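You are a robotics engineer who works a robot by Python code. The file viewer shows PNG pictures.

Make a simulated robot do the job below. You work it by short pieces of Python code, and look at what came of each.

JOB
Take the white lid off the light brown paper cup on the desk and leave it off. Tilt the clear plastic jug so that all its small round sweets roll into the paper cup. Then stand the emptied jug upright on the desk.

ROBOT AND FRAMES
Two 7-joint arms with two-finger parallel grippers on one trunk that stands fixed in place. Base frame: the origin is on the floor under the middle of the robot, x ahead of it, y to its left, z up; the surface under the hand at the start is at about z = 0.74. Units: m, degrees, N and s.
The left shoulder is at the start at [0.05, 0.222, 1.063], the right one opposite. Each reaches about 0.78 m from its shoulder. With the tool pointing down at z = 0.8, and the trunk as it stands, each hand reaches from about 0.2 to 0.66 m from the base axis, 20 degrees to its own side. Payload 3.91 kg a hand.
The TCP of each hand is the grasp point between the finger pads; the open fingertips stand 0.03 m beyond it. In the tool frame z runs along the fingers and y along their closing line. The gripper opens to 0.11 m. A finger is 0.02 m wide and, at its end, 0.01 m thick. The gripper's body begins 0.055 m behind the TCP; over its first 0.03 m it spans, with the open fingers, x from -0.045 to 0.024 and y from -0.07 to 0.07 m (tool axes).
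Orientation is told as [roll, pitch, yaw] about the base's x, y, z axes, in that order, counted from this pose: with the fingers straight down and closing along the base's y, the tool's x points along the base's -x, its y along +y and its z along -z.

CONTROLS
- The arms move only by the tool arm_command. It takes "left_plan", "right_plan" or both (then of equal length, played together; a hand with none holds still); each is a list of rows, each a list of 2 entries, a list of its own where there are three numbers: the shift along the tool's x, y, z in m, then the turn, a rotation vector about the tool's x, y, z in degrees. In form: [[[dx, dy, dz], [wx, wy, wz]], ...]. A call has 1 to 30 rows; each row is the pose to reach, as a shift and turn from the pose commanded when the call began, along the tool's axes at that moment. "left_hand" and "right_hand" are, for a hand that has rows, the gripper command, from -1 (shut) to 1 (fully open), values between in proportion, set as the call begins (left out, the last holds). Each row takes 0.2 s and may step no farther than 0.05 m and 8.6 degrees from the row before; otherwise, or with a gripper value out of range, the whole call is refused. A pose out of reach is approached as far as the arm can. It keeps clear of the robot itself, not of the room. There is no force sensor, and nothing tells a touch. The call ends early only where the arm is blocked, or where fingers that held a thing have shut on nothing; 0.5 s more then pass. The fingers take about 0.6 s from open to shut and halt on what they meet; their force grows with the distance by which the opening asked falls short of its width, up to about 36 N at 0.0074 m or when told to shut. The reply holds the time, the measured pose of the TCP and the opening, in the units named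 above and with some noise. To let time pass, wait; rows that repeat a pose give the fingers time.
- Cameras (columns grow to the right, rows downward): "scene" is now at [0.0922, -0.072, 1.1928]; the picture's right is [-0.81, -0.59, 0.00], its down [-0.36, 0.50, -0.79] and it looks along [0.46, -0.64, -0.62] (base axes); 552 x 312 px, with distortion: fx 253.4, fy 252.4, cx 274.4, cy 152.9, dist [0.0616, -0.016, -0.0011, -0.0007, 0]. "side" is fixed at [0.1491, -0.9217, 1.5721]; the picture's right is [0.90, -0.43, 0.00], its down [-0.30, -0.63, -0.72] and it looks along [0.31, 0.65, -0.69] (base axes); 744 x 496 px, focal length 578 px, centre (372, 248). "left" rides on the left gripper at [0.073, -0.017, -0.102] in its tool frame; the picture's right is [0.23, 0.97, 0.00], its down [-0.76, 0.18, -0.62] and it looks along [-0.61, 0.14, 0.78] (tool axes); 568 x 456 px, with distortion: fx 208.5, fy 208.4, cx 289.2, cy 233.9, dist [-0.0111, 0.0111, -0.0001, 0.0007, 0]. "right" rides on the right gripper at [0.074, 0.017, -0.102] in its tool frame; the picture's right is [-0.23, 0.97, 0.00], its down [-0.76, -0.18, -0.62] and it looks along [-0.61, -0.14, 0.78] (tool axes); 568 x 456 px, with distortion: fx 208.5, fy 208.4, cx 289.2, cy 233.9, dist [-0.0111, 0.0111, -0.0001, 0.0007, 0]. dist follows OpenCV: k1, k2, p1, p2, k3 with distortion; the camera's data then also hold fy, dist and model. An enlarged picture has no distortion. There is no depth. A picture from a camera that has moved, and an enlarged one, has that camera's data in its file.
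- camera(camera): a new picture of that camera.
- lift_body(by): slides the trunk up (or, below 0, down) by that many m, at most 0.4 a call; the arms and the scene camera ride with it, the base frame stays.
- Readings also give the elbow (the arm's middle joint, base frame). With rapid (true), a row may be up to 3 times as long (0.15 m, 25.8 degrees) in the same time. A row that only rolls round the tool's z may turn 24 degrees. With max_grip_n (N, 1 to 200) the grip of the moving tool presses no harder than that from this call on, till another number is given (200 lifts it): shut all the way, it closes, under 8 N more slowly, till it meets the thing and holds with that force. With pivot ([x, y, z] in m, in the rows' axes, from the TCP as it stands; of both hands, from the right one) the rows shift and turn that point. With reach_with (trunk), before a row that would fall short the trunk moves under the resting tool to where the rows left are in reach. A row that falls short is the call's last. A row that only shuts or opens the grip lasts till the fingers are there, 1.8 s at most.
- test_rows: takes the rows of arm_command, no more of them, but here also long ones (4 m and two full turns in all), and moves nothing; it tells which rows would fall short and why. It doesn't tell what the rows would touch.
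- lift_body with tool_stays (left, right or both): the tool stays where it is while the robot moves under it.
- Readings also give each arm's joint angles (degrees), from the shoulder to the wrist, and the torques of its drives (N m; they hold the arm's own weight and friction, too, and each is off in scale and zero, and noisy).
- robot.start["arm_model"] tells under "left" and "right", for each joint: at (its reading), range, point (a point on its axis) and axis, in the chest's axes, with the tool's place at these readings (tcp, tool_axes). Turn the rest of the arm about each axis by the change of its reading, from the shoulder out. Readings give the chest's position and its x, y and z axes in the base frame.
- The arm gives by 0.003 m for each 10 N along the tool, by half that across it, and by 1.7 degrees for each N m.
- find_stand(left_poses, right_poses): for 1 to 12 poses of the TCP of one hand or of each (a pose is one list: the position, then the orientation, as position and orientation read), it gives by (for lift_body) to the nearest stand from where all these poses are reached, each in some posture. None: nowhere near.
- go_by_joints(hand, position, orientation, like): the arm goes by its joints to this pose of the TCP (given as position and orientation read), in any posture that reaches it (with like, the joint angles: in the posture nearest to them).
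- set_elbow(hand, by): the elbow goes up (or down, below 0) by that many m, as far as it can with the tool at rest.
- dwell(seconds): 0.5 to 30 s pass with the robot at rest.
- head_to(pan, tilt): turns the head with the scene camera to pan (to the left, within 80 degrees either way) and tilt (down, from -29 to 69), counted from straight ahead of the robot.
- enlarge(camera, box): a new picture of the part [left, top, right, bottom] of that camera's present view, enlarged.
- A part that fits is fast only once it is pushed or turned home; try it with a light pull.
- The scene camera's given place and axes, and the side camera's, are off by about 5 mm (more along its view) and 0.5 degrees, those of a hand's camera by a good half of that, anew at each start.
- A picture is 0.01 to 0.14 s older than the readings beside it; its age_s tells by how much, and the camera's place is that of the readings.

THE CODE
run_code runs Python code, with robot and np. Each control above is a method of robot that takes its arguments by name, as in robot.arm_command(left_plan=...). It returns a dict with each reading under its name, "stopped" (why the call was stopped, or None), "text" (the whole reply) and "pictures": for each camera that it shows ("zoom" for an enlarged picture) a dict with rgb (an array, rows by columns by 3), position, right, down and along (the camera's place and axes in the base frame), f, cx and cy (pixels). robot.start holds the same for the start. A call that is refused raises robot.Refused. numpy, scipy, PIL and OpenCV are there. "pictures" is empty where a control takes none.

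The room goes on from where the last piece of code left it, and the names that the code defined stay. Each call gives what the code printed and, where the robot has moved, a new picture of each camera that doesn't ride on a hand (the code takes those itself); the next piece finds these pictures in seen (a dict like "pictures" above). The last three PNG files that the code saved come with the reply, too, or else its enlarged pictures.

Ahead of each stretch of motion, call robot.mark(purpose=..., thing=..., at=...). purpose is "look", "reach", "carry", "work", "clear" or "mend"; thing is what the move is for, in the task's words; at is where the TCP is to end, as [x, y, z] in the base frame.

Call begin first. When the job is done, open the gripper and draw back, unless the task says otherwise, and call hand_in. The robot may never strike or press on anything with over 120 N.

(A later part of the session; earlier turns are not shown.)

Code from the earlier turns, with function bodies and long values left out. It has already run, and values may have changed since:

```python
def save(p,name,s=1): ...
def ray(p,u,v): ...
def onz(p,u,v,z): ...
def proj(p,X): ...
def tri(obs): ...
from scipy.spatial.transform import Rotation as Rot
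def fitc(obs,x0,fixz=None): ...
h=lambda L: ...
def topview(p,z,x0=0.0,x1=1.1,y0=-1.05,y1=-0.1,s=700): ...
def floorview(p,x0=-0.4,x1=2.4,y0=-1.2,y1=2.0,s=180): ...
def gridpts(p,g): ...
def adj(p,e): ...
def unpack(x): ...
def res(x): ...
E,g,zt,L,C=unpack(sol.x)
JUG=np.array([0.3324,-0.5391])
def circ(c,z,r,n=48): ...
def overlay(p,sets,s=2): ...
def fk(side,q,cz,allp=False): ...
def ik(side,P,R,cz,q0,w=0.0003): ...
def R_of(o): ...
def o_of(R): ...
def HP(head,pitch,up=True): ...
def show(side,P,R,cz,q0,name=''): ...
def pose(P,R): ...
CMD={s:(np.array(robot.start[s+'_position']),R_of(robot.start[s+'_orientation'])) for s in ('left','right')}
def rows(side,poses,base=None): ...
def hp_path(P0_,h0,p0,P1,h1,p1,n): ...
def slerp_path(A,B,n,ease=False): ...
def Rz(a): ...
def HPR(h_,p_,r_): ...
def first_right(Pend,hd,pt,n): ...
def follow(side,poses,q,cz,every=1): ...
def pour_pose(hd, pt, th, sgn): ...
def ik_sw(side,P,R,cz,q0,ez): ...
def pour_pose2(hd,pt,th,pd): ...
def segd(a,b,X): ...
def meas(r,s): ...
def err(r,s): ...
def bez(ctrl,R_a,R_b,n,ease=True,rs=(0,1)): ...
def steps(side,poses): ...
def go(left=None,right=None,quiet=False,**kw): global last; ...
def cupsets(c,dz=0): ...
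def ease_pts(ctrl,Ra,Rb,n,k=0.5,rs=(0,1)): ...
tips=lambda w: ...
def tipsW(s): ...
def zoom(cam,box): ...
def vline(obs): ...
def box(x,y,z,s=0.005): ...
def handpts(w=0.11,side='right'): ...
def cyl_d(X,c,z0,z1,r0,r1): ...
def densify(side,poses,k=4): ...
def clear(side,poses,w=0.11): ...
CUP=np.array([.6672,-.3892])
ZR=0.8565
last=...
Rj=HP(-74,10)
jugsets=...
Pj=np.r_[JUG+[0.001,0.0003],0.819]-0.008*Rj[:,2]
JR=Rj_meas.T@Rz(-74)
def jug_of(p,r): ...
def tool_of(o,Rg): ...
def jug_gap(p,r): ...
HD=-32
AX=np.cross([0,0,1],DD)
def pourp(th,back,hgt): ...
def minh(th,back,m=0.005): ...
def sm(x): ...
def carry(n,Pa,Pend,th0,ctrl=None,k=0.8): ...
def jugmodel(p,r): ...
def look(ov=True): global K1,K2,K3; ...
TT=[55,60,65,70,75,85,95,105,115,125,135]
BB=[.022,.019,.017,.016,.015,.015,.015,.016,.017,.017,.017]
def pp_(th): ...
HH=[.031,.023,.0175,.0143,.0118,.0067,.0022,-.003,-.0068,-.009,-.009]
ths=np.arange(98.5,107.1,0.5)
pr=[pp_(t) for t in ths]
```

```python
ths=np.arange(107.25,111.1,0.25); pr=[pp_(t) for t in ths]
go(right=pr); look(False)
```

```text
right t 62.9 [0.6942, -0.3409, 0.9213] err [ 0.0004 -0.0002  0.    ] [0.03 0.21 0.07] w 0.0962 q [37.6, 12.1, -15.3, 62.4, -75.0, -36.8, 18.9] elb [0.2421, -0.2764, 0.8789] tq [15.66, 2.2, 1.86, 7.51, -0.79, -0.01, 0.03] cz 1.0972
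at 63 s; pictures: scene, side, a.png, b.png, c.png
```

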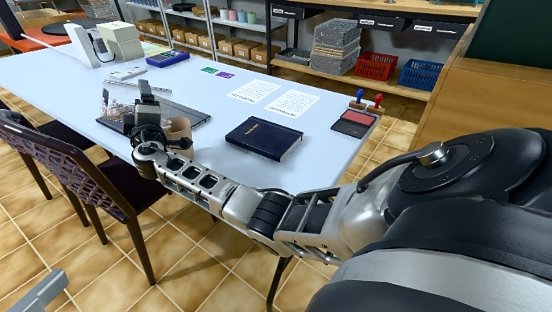

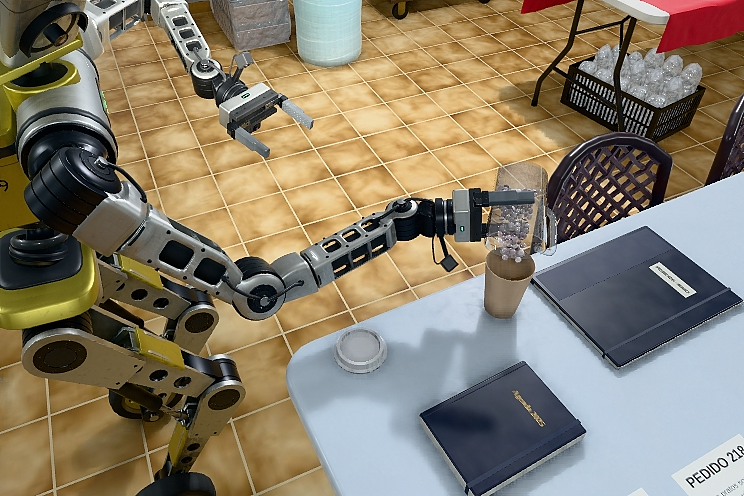

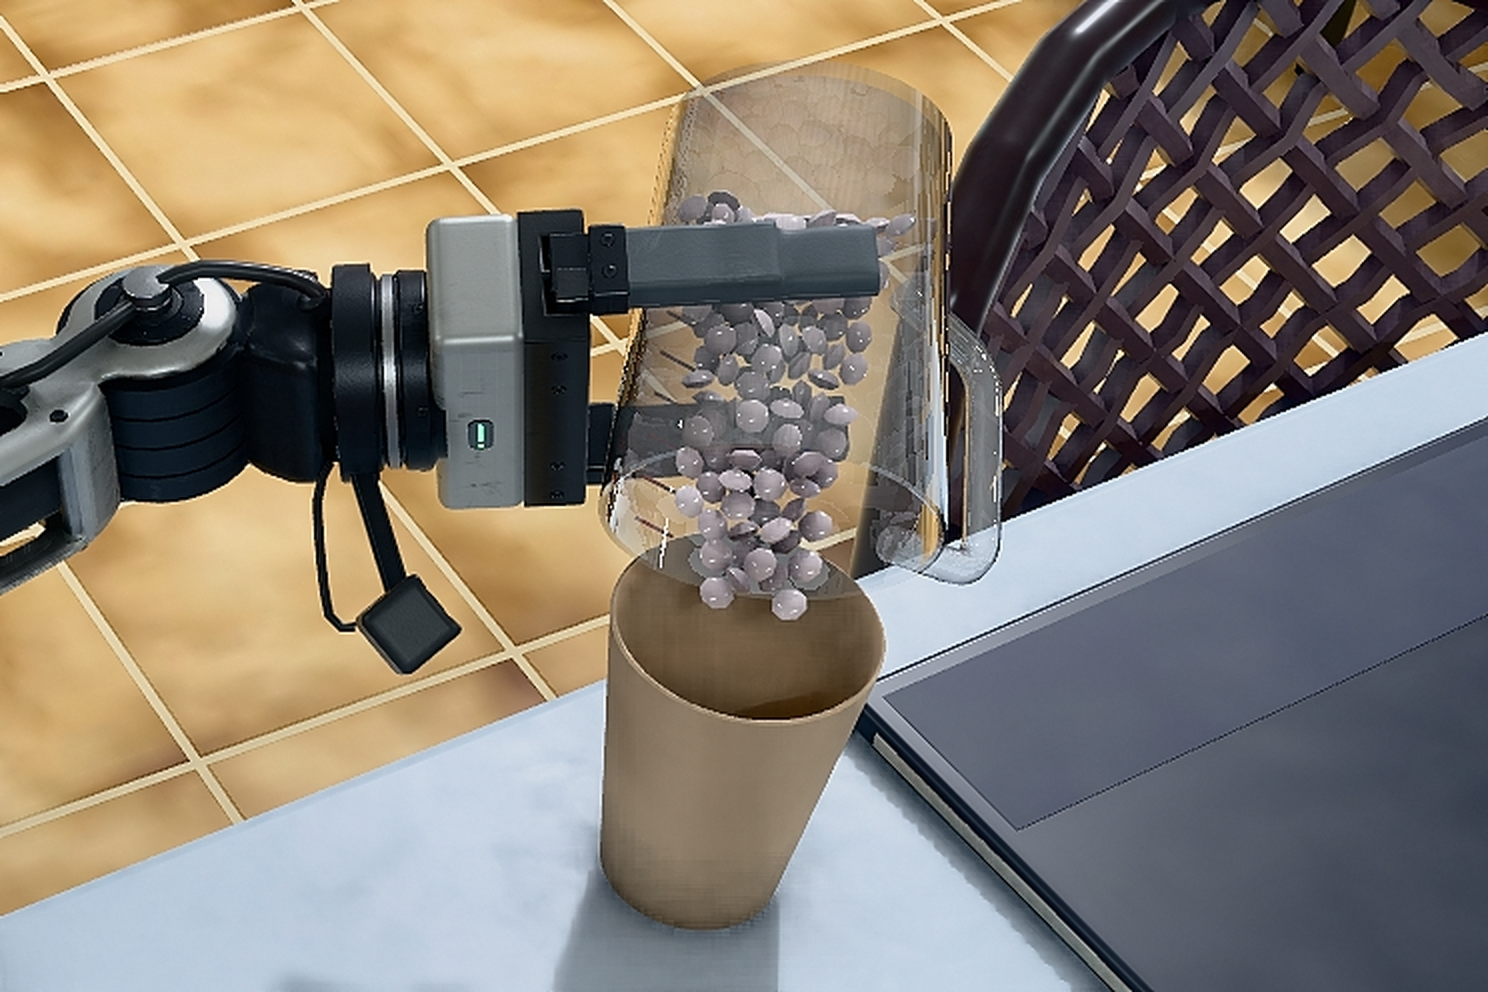

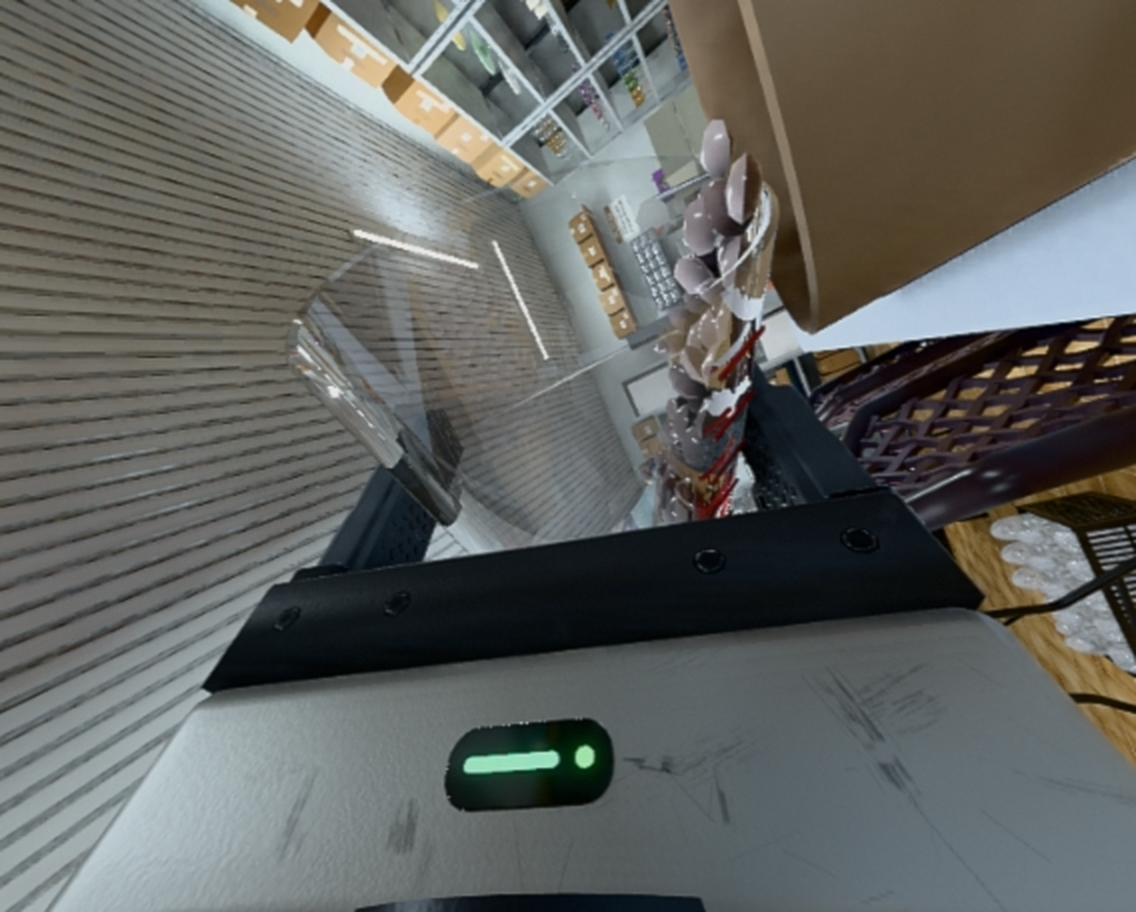

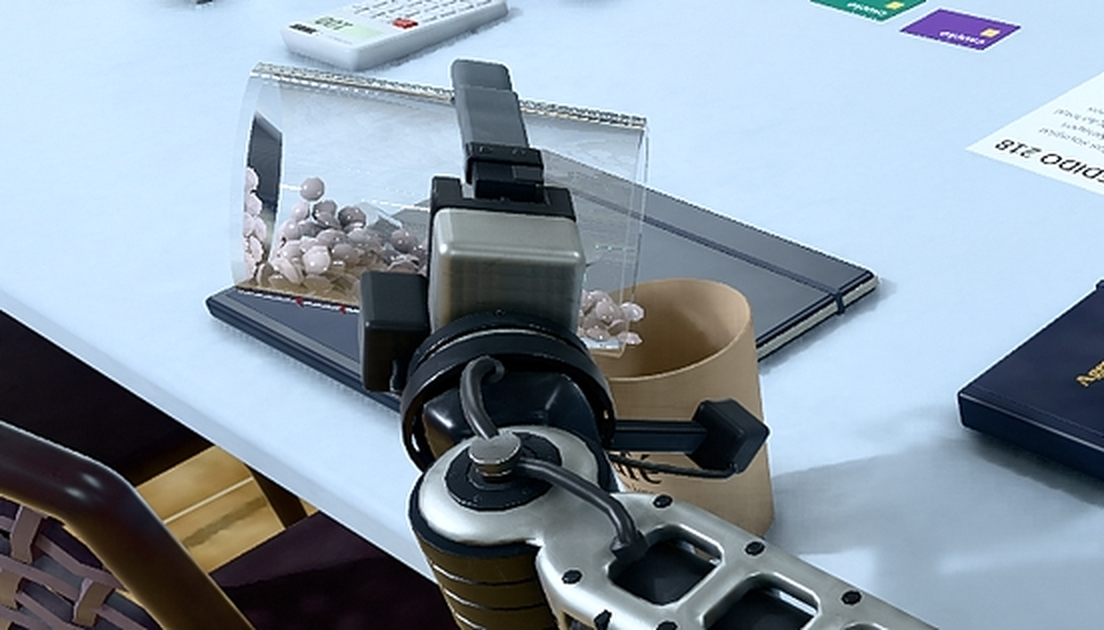

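```python
ths=np.arange(111.4,118.3,0.4); pr=[pp_(t) for t in ths]
print(ths[-1],np.array([jug_gap(*p) for p in pr]).min(0))
go(right=pr); look(False)
```

```text
118.2000000000001 [0.0049 0.0107 0.0237]
right t 66.8 [0.6886, -0.3478, 0.9239] err [ 0.     -0.0002  0.0006] [-0.15  0.03 -0.19] w 0.096 q [36.8, 12.2, -14.4, 63.2, -77.1, -37.7, 27.1] elb [0.2419, -0.2818, 0.8763] tq [15.16, 1.83, 1.42, 6.68, -0.88, -0.19, 0.06] cz 1.0972
at 67 s; pictures: scene, side, a.png, b.png, c.png
```

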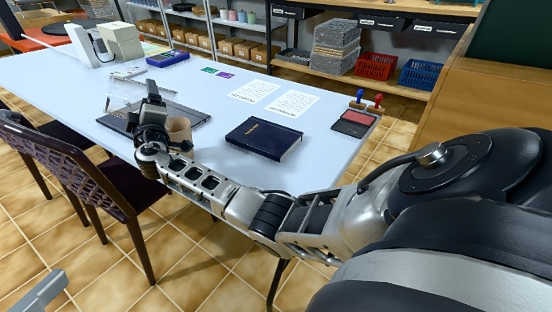

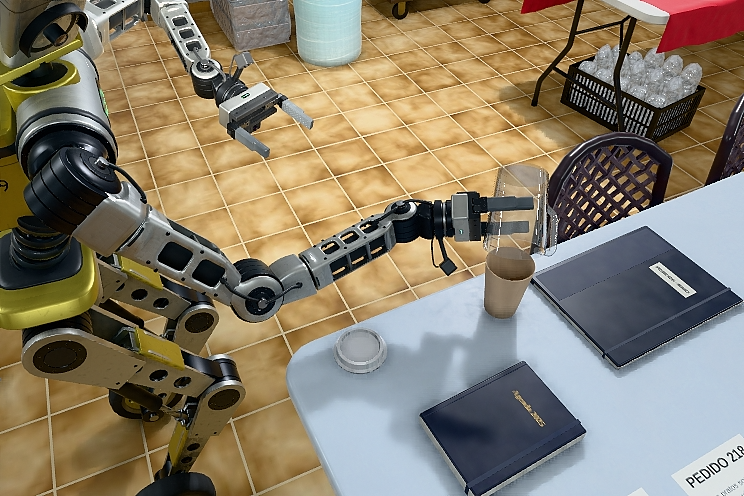

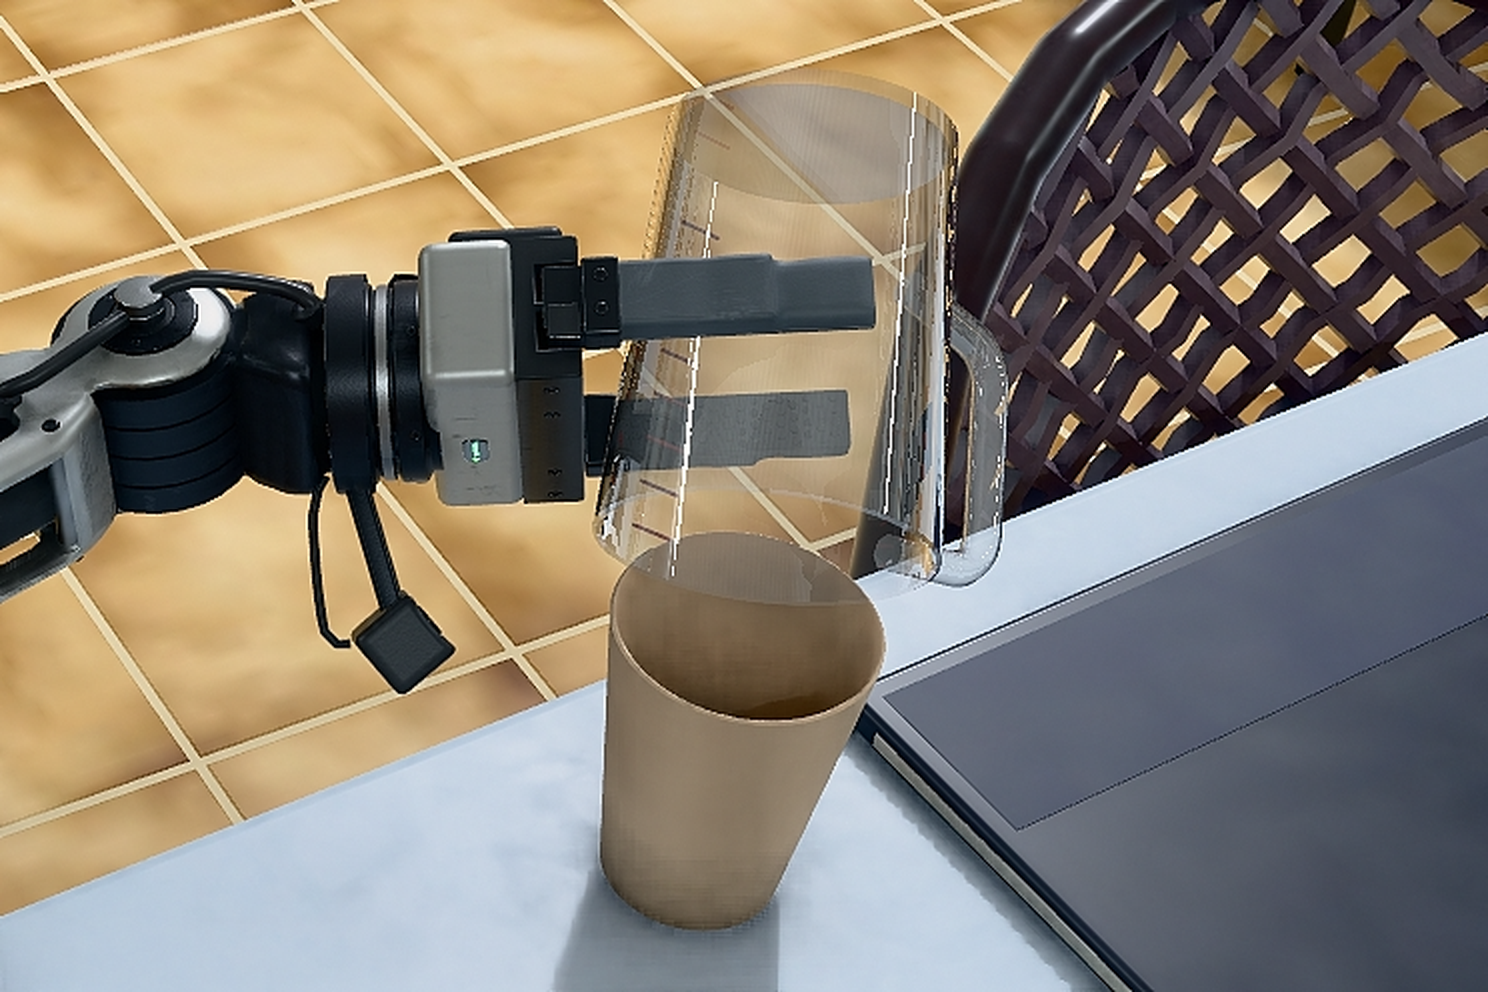

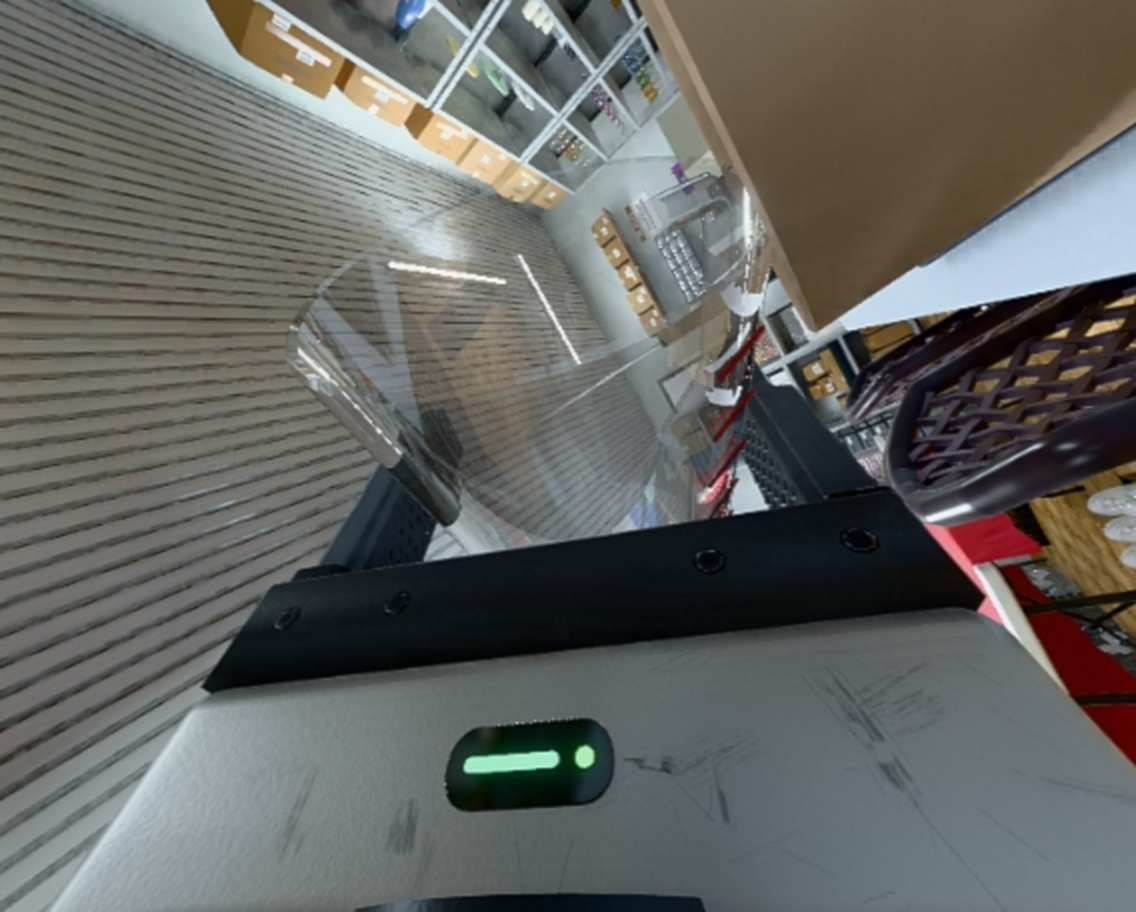

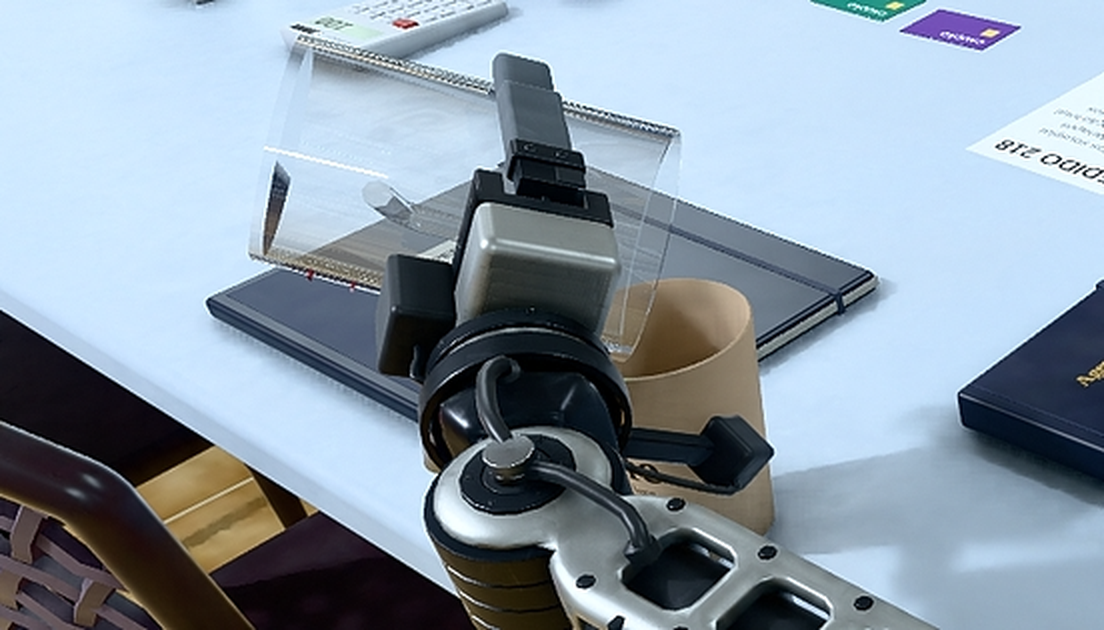

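```python
Lc=adj(robot.camera(camera='left')['pictures']['left'],E['left'])
c=proj(Lc,CMD['right'][0])[0]; print(c)
save(zoom('left',[c[0]-70,c[1]-55,c[0]+80,c[1]+95]),'a.png',2)
THE=ths[-1]; Ps=CMD['right'][0]
Pput=Pj+[0,0,0.0]
def back_path(n):
    dense=bez([Ps,Ps+[0,.01,.07],[.55,-.35,1.01],Pput+[0,0,.14],Pput],np.eye(3),np.eye(3),1500,ease=False)
    t=np.arange(1,n+1)/n; u=t-0.93*np.sin(2*np.pi*t)/(2*np.pi); u=u+0.35*t*(1-t)**6; out=[]
    Rg0=Rj@JR; e0=Rot.from_matrix(Rz(-74).T@Rg0).as_rotvec()
    for x,tt in zip(u,t):
        a=np.clip(tt/0.72,0,1); a=a-0.45*np.sin(2*np.pi*a)/(2*np.pi)
        Rg=Rot.from_rotvec(AX*np.radians(THE*(1-a))).as_matrix()@Rz(HD+(-74-HD)*sm((tt-0.42)/0.45))@Rot.from_rotvec(e0*x).as_matrix()
        out.append((dense[max(0,int(round(x*1500))-1)][0],Rg@JR.T))
    return out
BP=back_path(30); print(steps('right',BP))
G=np.array([jug_gap(*p) for p in densify('right',BP,2)]); print(G.min(0),G.argmin(0))
Pm_,Rm_=meas(last,'right')
def cam_at(p,r):
    q=dict(K2); T=r@Rm_.T; q['position']=p+T@(K2['position']-Pm_)
    for k in ('right','down','along'): q[k]=T@K2[k]
    return q
for i,p in enumerate(BP):
    q=cam_at(*p); d=q['position']-np.r_[CUP,ZR]
    print(i,p[0].round(4),jug_gap(*p).round(3),'low',jugmodel(*p)[1][:,2].min().round(4),'elev',np.degrees(np.arctan2(d[2],np.hypot(*d[:2]))).round(0),(proj(q,np.r_[CUP,ZR])[0]*2).round(0))
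print(robot.test_rows(right_plan=rows('right',BP))['text'])
```

```text
[246.6613  61.4905]
(np.float64(0.0319), np.float64(7.93))
[0.0093 0.0134 0.0222] [0 0 4]
0 [ 0.6882 -0.3468  0.9292] [0.013 0.016 0.024] low 0.9213 elev 6.0 [740.  99.]
1 [ 0.6872 -0.3463  0.9341] [0.018 0.02  0.023] low 0.9211 elev 10.0 [790.  91.]
2 [ 0.6857 -0.3459  0.9386] [0.024 0.024 0.022] low 0.9198 elev 15.0 [839.  94.]
3 [ 0.6831 -0.3456  0.944 ] [0.031 0.028 0.024] low 0.9187 elev 20.0 [891. 109.]
4 [ 0.6789 -0.3456  0.9501] [0.038 0.033 0.028] low 0.9174 elev 25.0 [937. 140.]
5 [ 0.672  -0.3462  0.9569] [0.047 0.04  0.035] low 0.9161 elev 29.0 [964. 190.]
6 [ 0.6616 -0.348   0.964 ] [0.058 0.047 0.043] low 0.9145 elev 32.0 [964. 253.]
7 [ 0.6475 -0.3514  0.9703] [0.062 0.051 0.049] low 0.9119 elev 35.0 [935. 318.]
8 [ 0.6302 -0.3567  0.9753] [0.059 0.053 0.055] low 0.9083 elev 36.0 [888. 374.]
9 [ 0.6097 -0.3641  0.9788] [0.051 0.059 0.063] low 0.904 elev 36.0 [831. 419.]
10 [ 0.5867 -0.3734  0.9804] [0.045 0.057 0.073] low 0.899 elev 36.0 [772. 451.]
11 [ 0.5617 -0.3848  0.98  ] [0.046 0.062 0.091] low 0.8936 elev 35.0 [712. 471.]
12 [ 0.5353 -0.3979  0.9776] [0.056 0.077 0.117] low 0.8879 elev 34.0 [653. 483.]
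13 [ 0.5084 -0.4124  0.9732] [0.071 0.104 0.145] low 0.8817 elev 33.0 [594. 487.]
14 [ 0.4813 -0.4279  0.9666] [0.089 0.136 0.151] low 0.8747 elev 31.0 [534. 488.]
15 [ 0.4551 -0.4439  0.9581] [0.113 0.168 0.157] low 0.8669 elev 30.0 [471. 488.]
16 [ 0.4303 -0.4597  0.9477] [0.141 0.202 0.167] low 0.858 elev 28.0 [405. 491.]
17 [ 0.4073 -0.4751  0.9355] [0.17  0.234 0.181] low 0.8478 elev 26.0 [333. 498.]
18 [ 0.3871 -0.4892  0.9219] [0.199 0.264 0.198] low 0.8363 elev 23.0 [251. 508.]
19 [ 0.3699 -0.5015  0.9071] [0.224 0.291 0.215] low 0.8238 elev 21.0 [154. 524.]
20 [ 0.3563 -0.5117  0.8918] [0.244 0.313 0.23 ] low 0.8109 elev 19.0 [ 30. 544.]
21 [ 0.346  -0.5195  0.8764] [0.257 0.331 0.241] low 0.7968 elev 16.0 [-124.  576.]
22 [ 0.3391 -0.5249  0.8621] [0.265 0.343 0.248] low 0.7825 elev 14.0 [-299.  626.]
23 [ 0.335  -0.5281  0.8497] [0.27  0.351 0.25 ] low 0.7701 elev 13.0 [-534.  688.]
24 [ 0.3329 -0.5299  0.8397] [0.273 0.356 0.251] low 0.7601 elev 11.0 [-819.  757.]
25 [ 0.3318 -0.5307  0.8321] [0.274 0.357 0.252] low 0.7525 elev 10.0 [-1069.   804.]
26 [ 0.3314 -0.5311  0.8268] [0.274 0.357 0.253] low 0.7472 elev 9.0 [-1215.   816.]
27 [ 0.3313 -0.5312  0.8237] [0.274 0.357 0.254] low 0.7441 elev 9.0 [-1306.   823.]
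28 [ 0.3312 -0.5312  0.8217] [0.274 0.357 0.254] low 0.7421 elev 8.0 [-1371.   828.]
29 [ 0.3312 -0.5312  0.8204] [0.274 0.357 0.254] low 0.7408 elev 8.0 [-1416.   831.]
every row is in reach
at 67 s; pictures: scene, side, a.png
```

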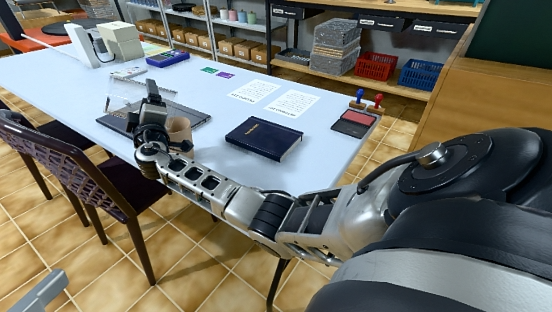

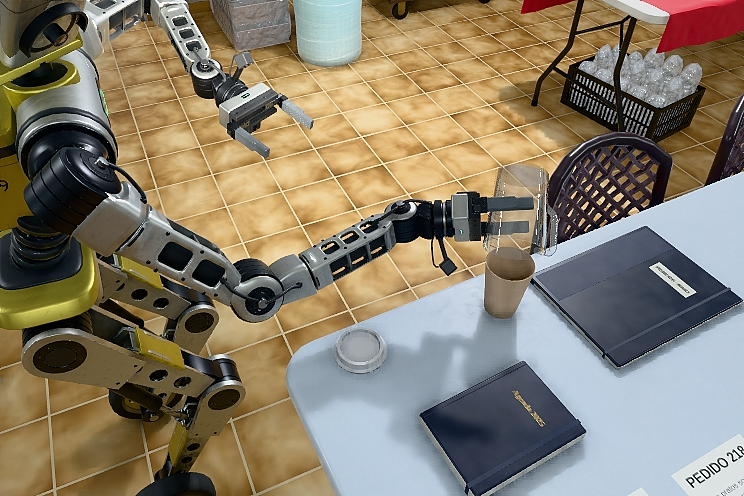

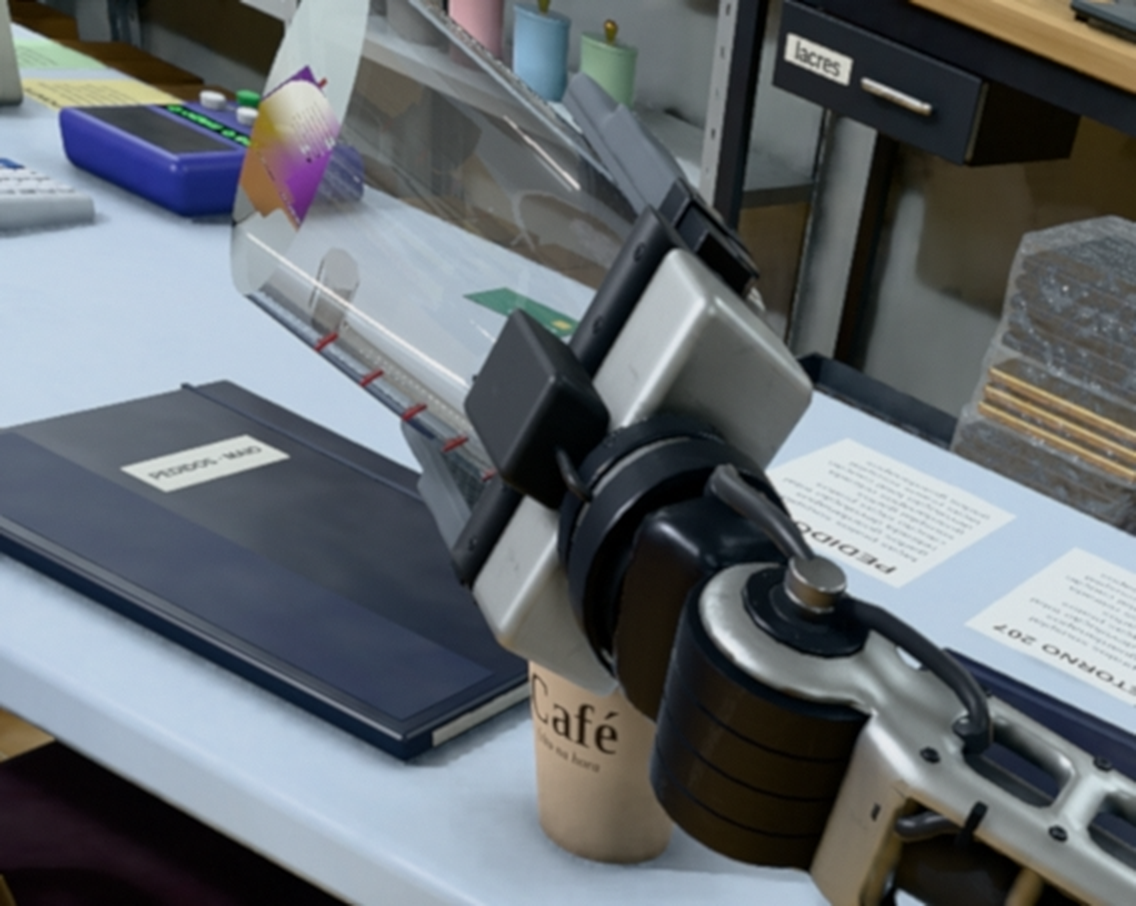

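```python
TH1=38; P1=np.array([.668,-.352,.975])
def Rjug(th,hd,x=0):
    e0=Rot.from_matrix(Rz(-74).T@(Rj@JR)).as_rotvec()
    return Rot.from_rotvec(AX*np.radians(th)).as_matrix()@Rz(hd)@Rot.from_rotvec(e0*x).as_matrix()@JR.T
n=11; t=np.arange(1,n+1)/n; a=t-0.13*np.sin(2*np.pi*t)/(2*np.pi)
pos=bez([Ps,Ps+[0,.003,.04],P1],np.eye(3),np.eye(3),n,ease=False)
S1=[(p[0],Rjug(THE+(TH1-THE)*x,HD)) for p,x in zip(pos,a)]
G=np.array([jug_gap(*p) for p in densify('right',S1,2)]); print(steps('right',S1),G.min(0),G[-1])
q=cam_at(*S1[-1]); d=q['position']-np.r_[CUP,ZR]; print(np.degrees(np.arctan2(d[2],np.hypot(*d[:2]))),proj(q,np.r_[CUP,ZR])*2)
if G.min()>0.006 and steps('right',S1)[1]<8.6:
    robot.mark(purpose='carry',thing='clear plastic jug',at=Pput.round(3).tolist())
    go(right=S1)
    V=adj(robot.camera(camera='right')['pictures']['right'],E['right']); c=proj(V,np.r_[CUP,ZR])[0]
    save(V,'a.png',2); save(zoom('right',[c[0]-75,c[1]-65,min(568,c[0]+75),c[1]+65]),'b.png',2); save(zoom('side',[400,120,600,330]),'c.png',2)
```

```text
(np.float64(0.0054), np.float64(8.23)) [0.0102 0.0135 0.016 ] [0.0278 0.0548 0.0708]
55.08657595216339 [[836.1384 501.4597]]
right t 69.5 [0.6687, -0.3513, 0.9756] err [0.0007 0.0007 0.0006] [-0.07  0.17 -0.29] w 0.096 q [42.3, 30.6, -31.3, 83.5, -26.1, -54.9, -77.5] elb [0.2404, -0.3634, 0.9192] tq [14.36, 3.55, 4.14, 5.11, -0.88, 0.32, -0.03] cz 1.0972
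at 69 s; pictures: scene, side, a.png, b.png, c.png
```

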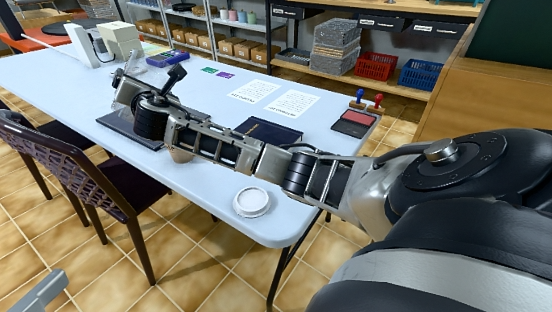

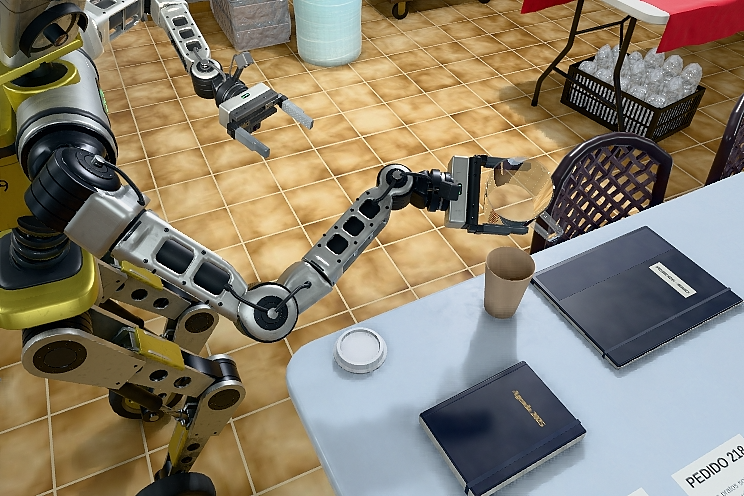

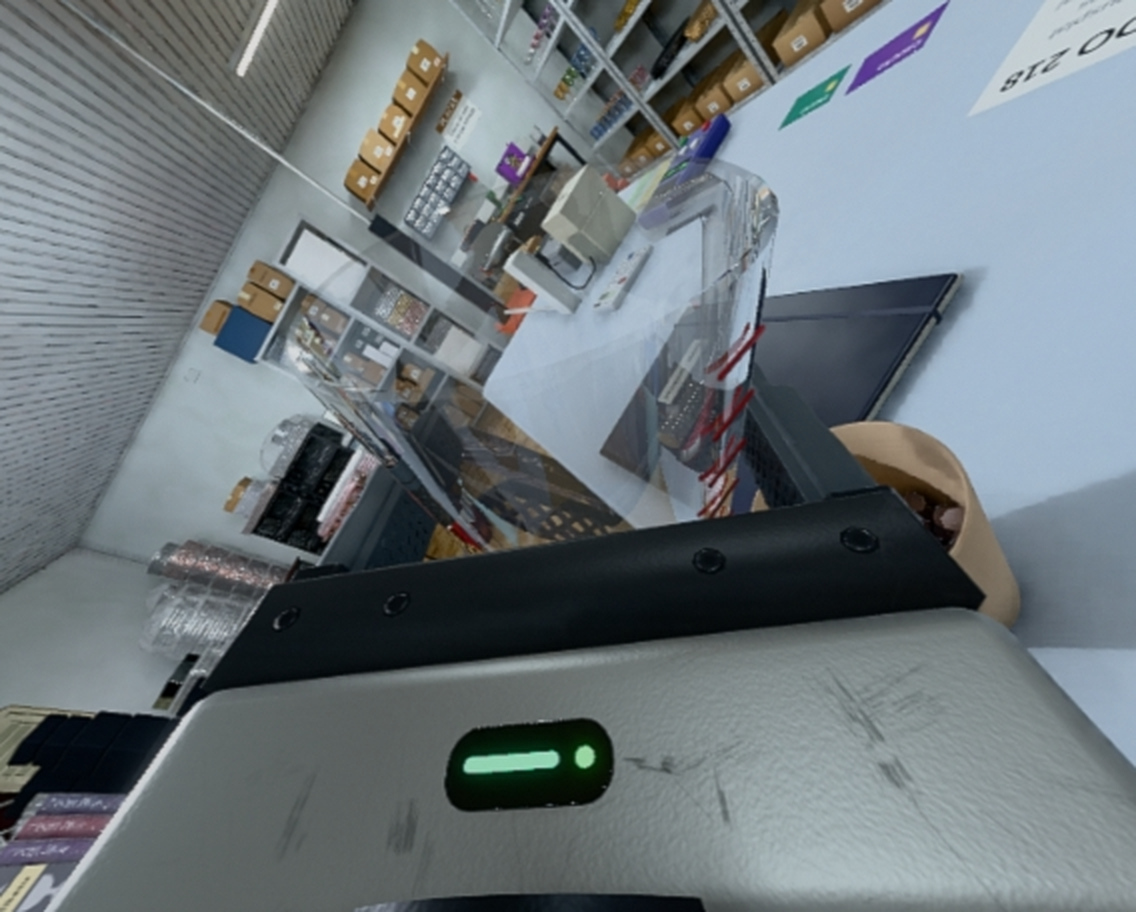

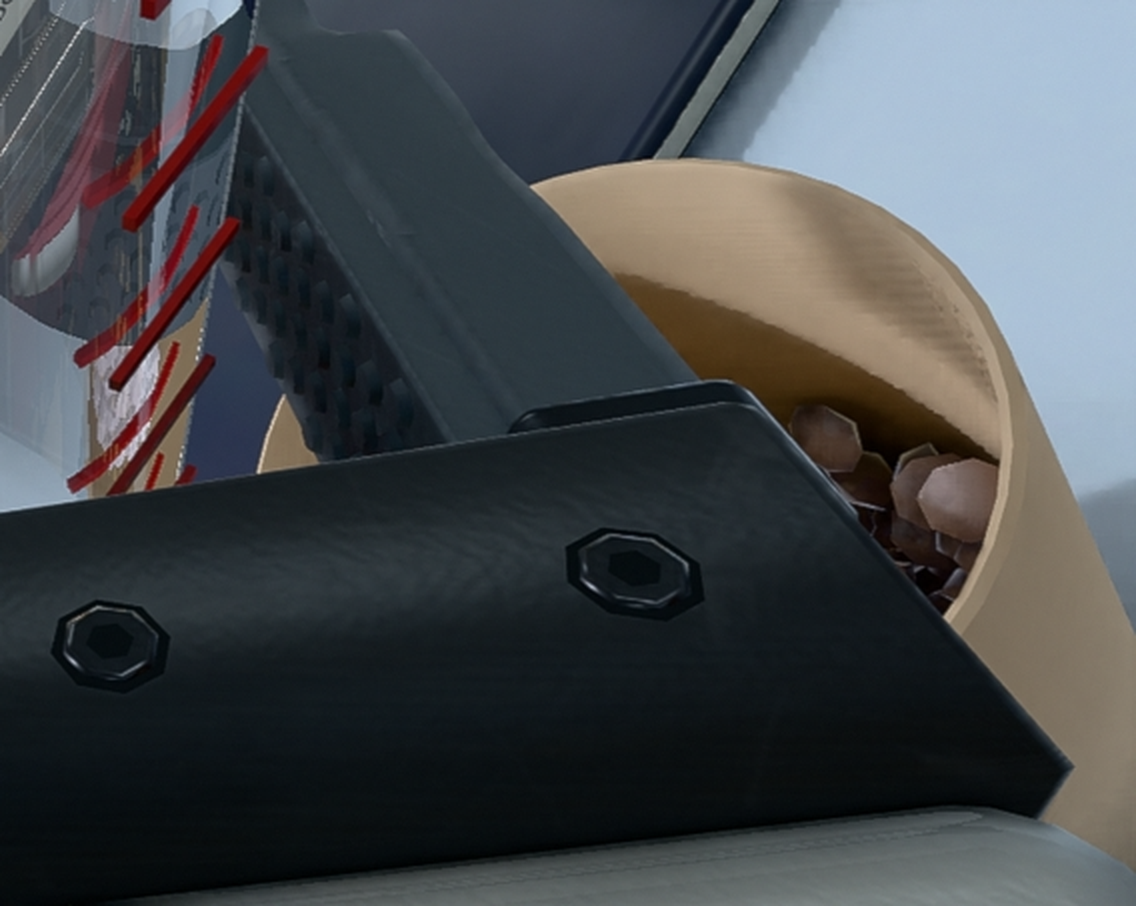

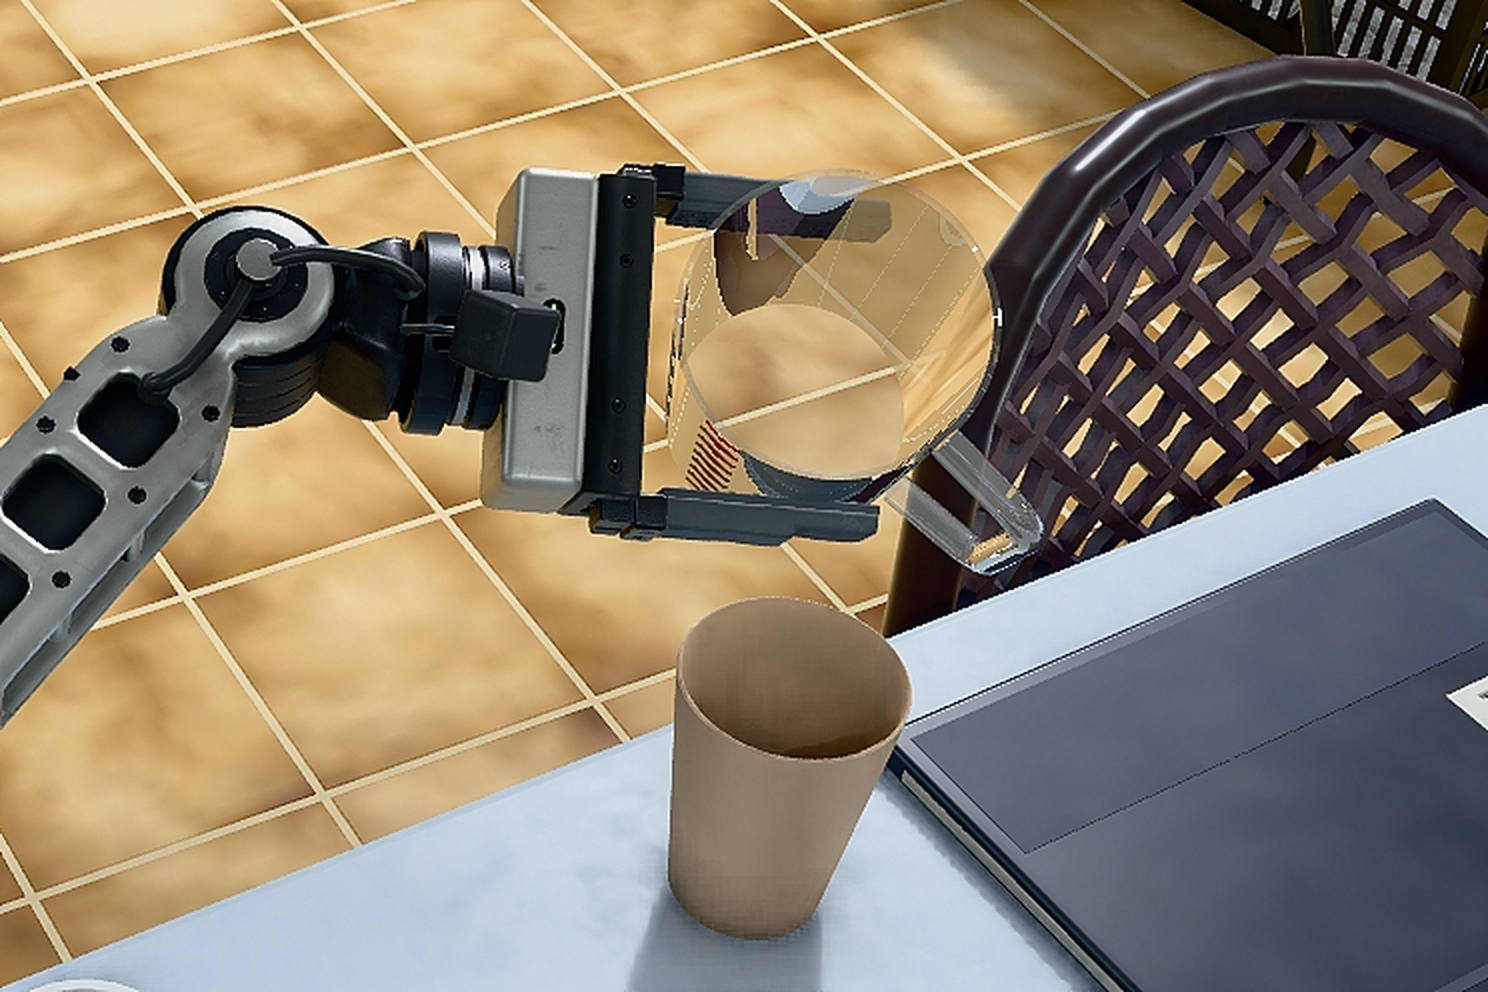

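```python
n=20
dense=bez([P1,[.54,-.40,.99],Pput+[0,0,.14],Pput],np.eye(3),np.eye(3),1500,ease=False)
t=np.arange(1,n+1)/n; u=t-0.95*np.sin(2*np.pi*t)/(2*np.pi); u=u+0.3*t*(1-t)**6
S2=[(dense[max(0,int(round(x*1500))-1)][0],Rjug(TH1*(1-np.sin(np.pi/2*min(1,tt/0.55))),HD+(-74-HD)*sm((tt-0.2)/0.65),x)) for x,tt in zip(u,t)]
G=np.array([jug_gap(*p) for p in densify('right',S2,2)]); print(steps('right',S2),G.min(0),[round(p[0][2]-Pput[2],4) for p in S2[-6:]],Rot.from_matrix(S2[-1][1]@Rj.T).magnitude())
t=robot.test_rows(right_plan=rows('right',S2))['text']; print(t)
if t.startswith('every') and G.min()>0.015:
    go(right=S2)
    J4=zoom('side',[305,350,445,496]);J5=adj(robot.camera(camera='right')['pictures']['right'],E['right'])
    for Y,n in ((J4,'a'),(J5,'b')): save(overlay(Y,jugsets(JUG)),n+'.png')
```

```text
(np.float64(0.0433), np.float64(5.41)) [0.0276 0.0554 0.0732] [np.float64(0.0435), np.float64(0.0252), np.float64(0.0127), np.float64(0.0051), np.float64(0.0015), np.float64(0.0)] 1.8872830145260435e-17
every row is in reach
right t 73.6 [0.3319, -0.5314, 0.8213] err [ 0.0007 -0.0002  0.0009] [-0.06 -0.16 -0.01] w 0.096 q [-5.2, 66.7, -31.3, 112.4, -21.4, -104.0, -64.9] elb [0.0578, -0.4918, 0.9705] tq [4.99, 8.97, 4.87, 2.81, -1.1, -0.63, 0.05] cz 1.0972
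at 74 s; pictures: scene, side, a.png, b.png
```

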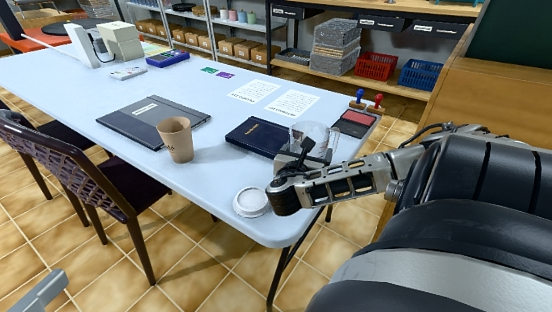

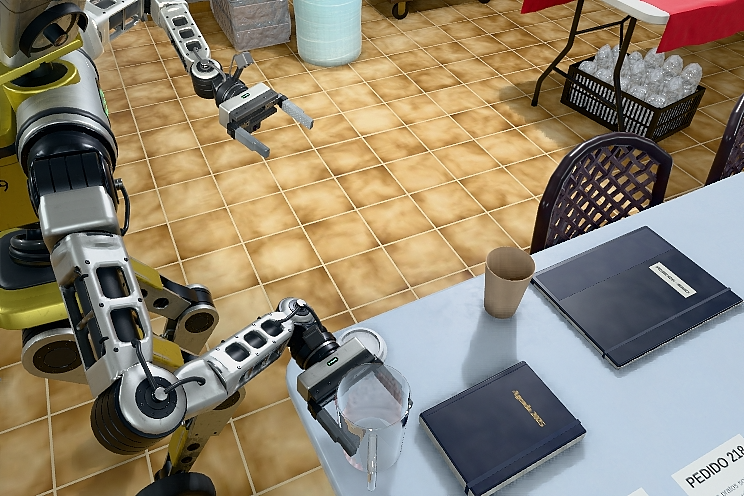

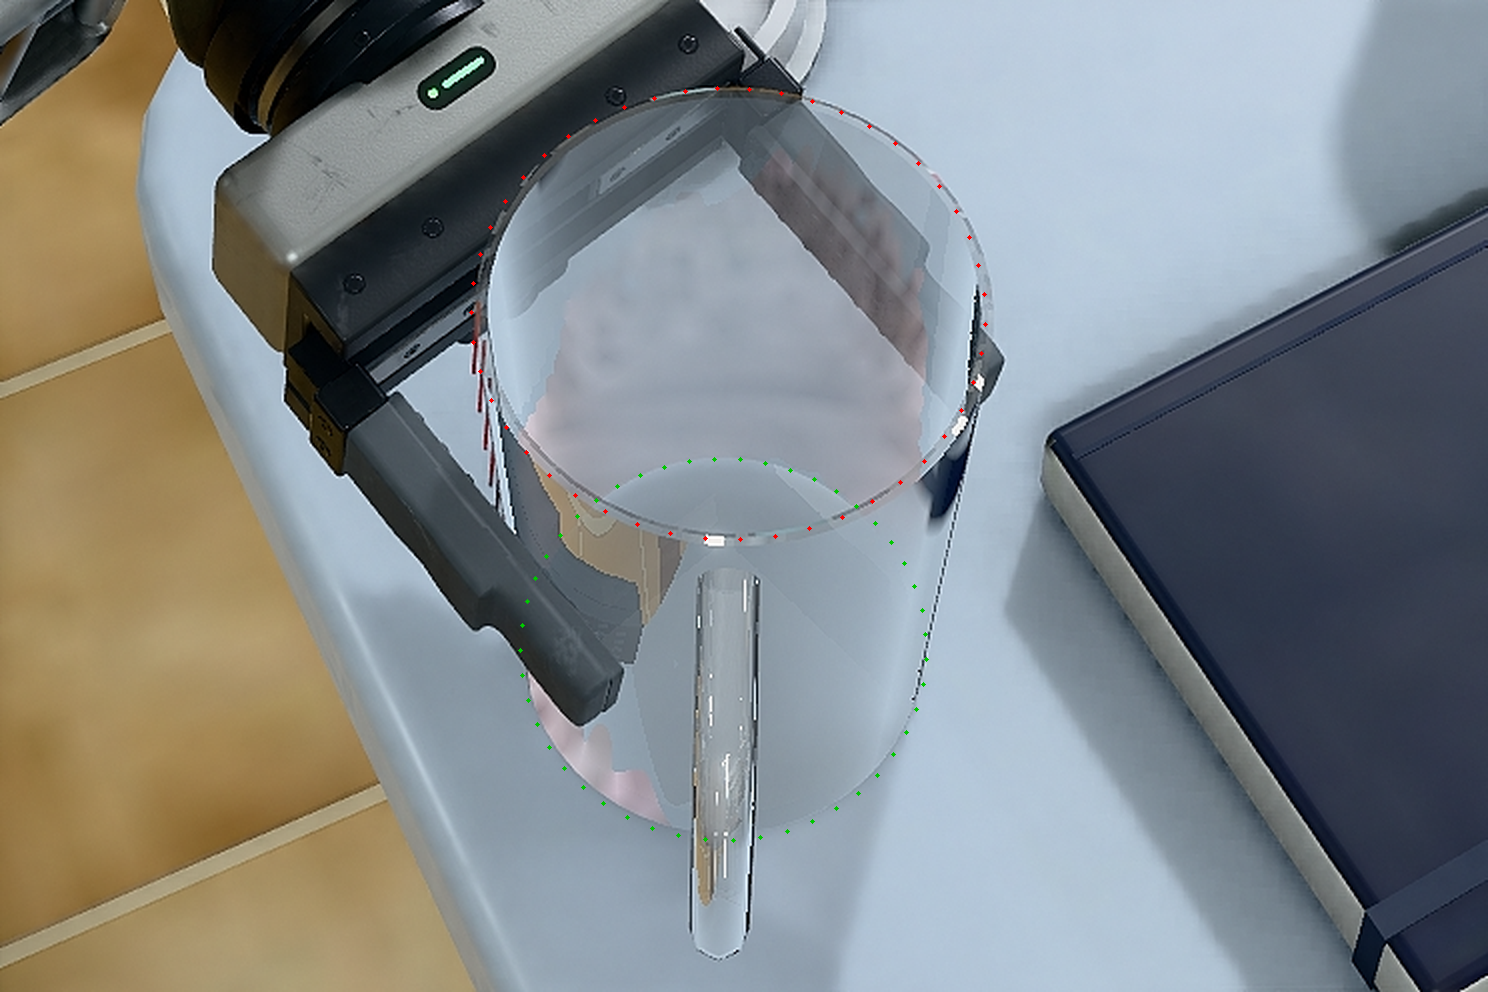

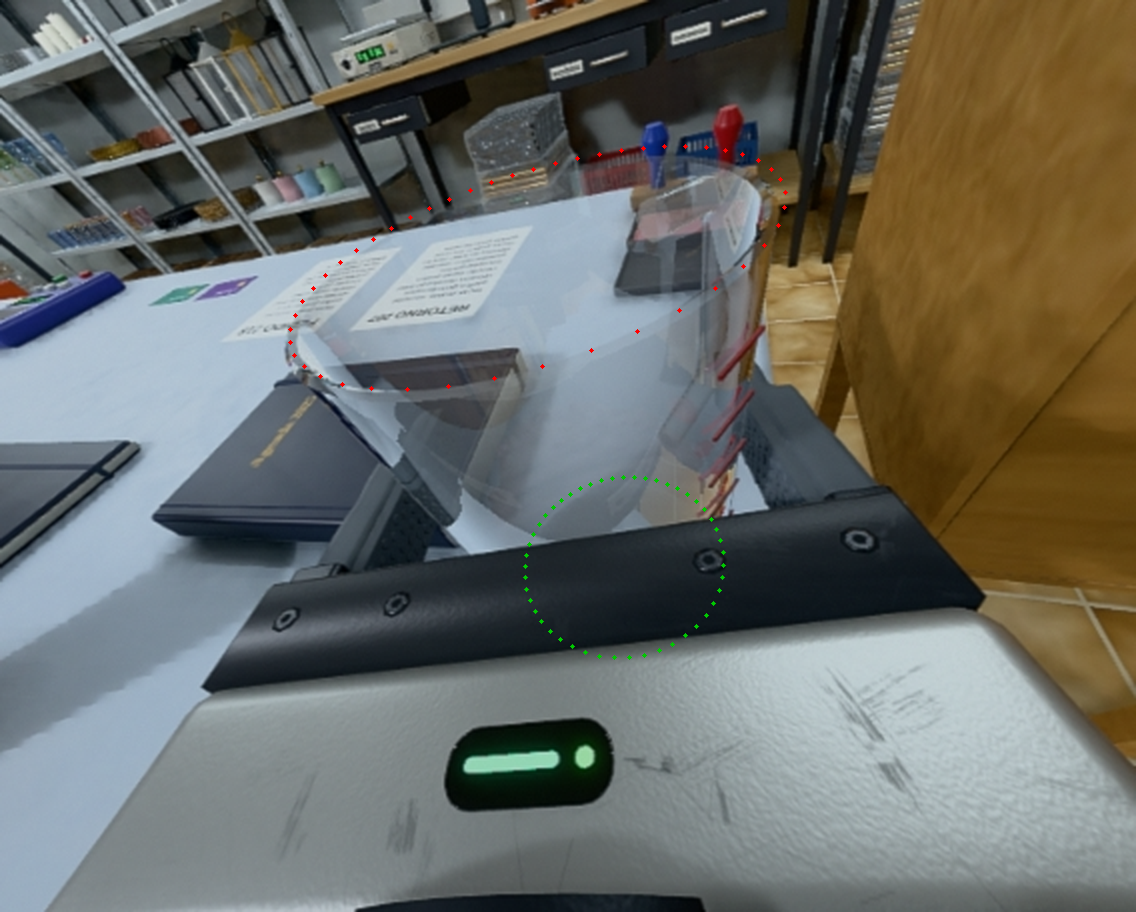

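```python
Pfin=np.array([.345,-.41,.94]); Rfin=HP(-55,12)
pr=ease_pts([Pput,Pput-0.05*Rj[:,2]+[0,0,.003],Pput-0.11*Rj[:,2]+[0,0,.02],Pfin],Rj,Rfin,11,k=0.7,rs=(0.4,1))
print(steps('right',pr),clear('right',pr))
t=robot.test_rows(right_plan=rows('right',pr))['text']; print(t)
if t.startswith('every') and clear('right',pr)[1]>0.004:
    robot.mark(purpose='clear',thing='clear plastic jug',at=Pfin.tolist())
    go(right=[CMD['right']],right_hand=1)
    go(right=pr)
    save(zoom('side',[270,180,744,496]),'a.png',2);save(zoom('scene',[70,50,400,255]),'b.png',3);save(robot.camera(camera='left')['pictures']['left'],'c.png',2)
```

```text
(np.float64(0.0287), np.float64(4.88)) [0.2204 0.0044 0.7858]
every row is in reach
right t 74.2 [0.332, -0.5314, 0.8214] err [ 0.0008 -0.0002  0.001 ] [-0.15 -0.2  -0.01] w 0.1101 q [-5.2, 66.7, -31.3, 112.3, -21.5, -104.0, -64.9] elb [0.0578, -0.4918, 0.9705] tq [4.89, 8.46, 4.55, 2.76, -0.88, -0.57, 0.02] cz 1.0973
right t 76.9 [0.3446, -0.4104, 0.9411] err [-0.0004 -0.0004  0.0011] [ 0.11 -0.15  0.18] w 0.1101 q [-11.3, 46.7, -8.9, 143.0, -35.3, -102.0, -108.8] elb [0.031, -0.4357, 0.891] tq [3.18, 5.37, 3.63, 4.43, -1.08, 0.28, 0.01] cz 1.0968
at 77 s; pictures: scene, side, a.png, b.png, c.png
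```

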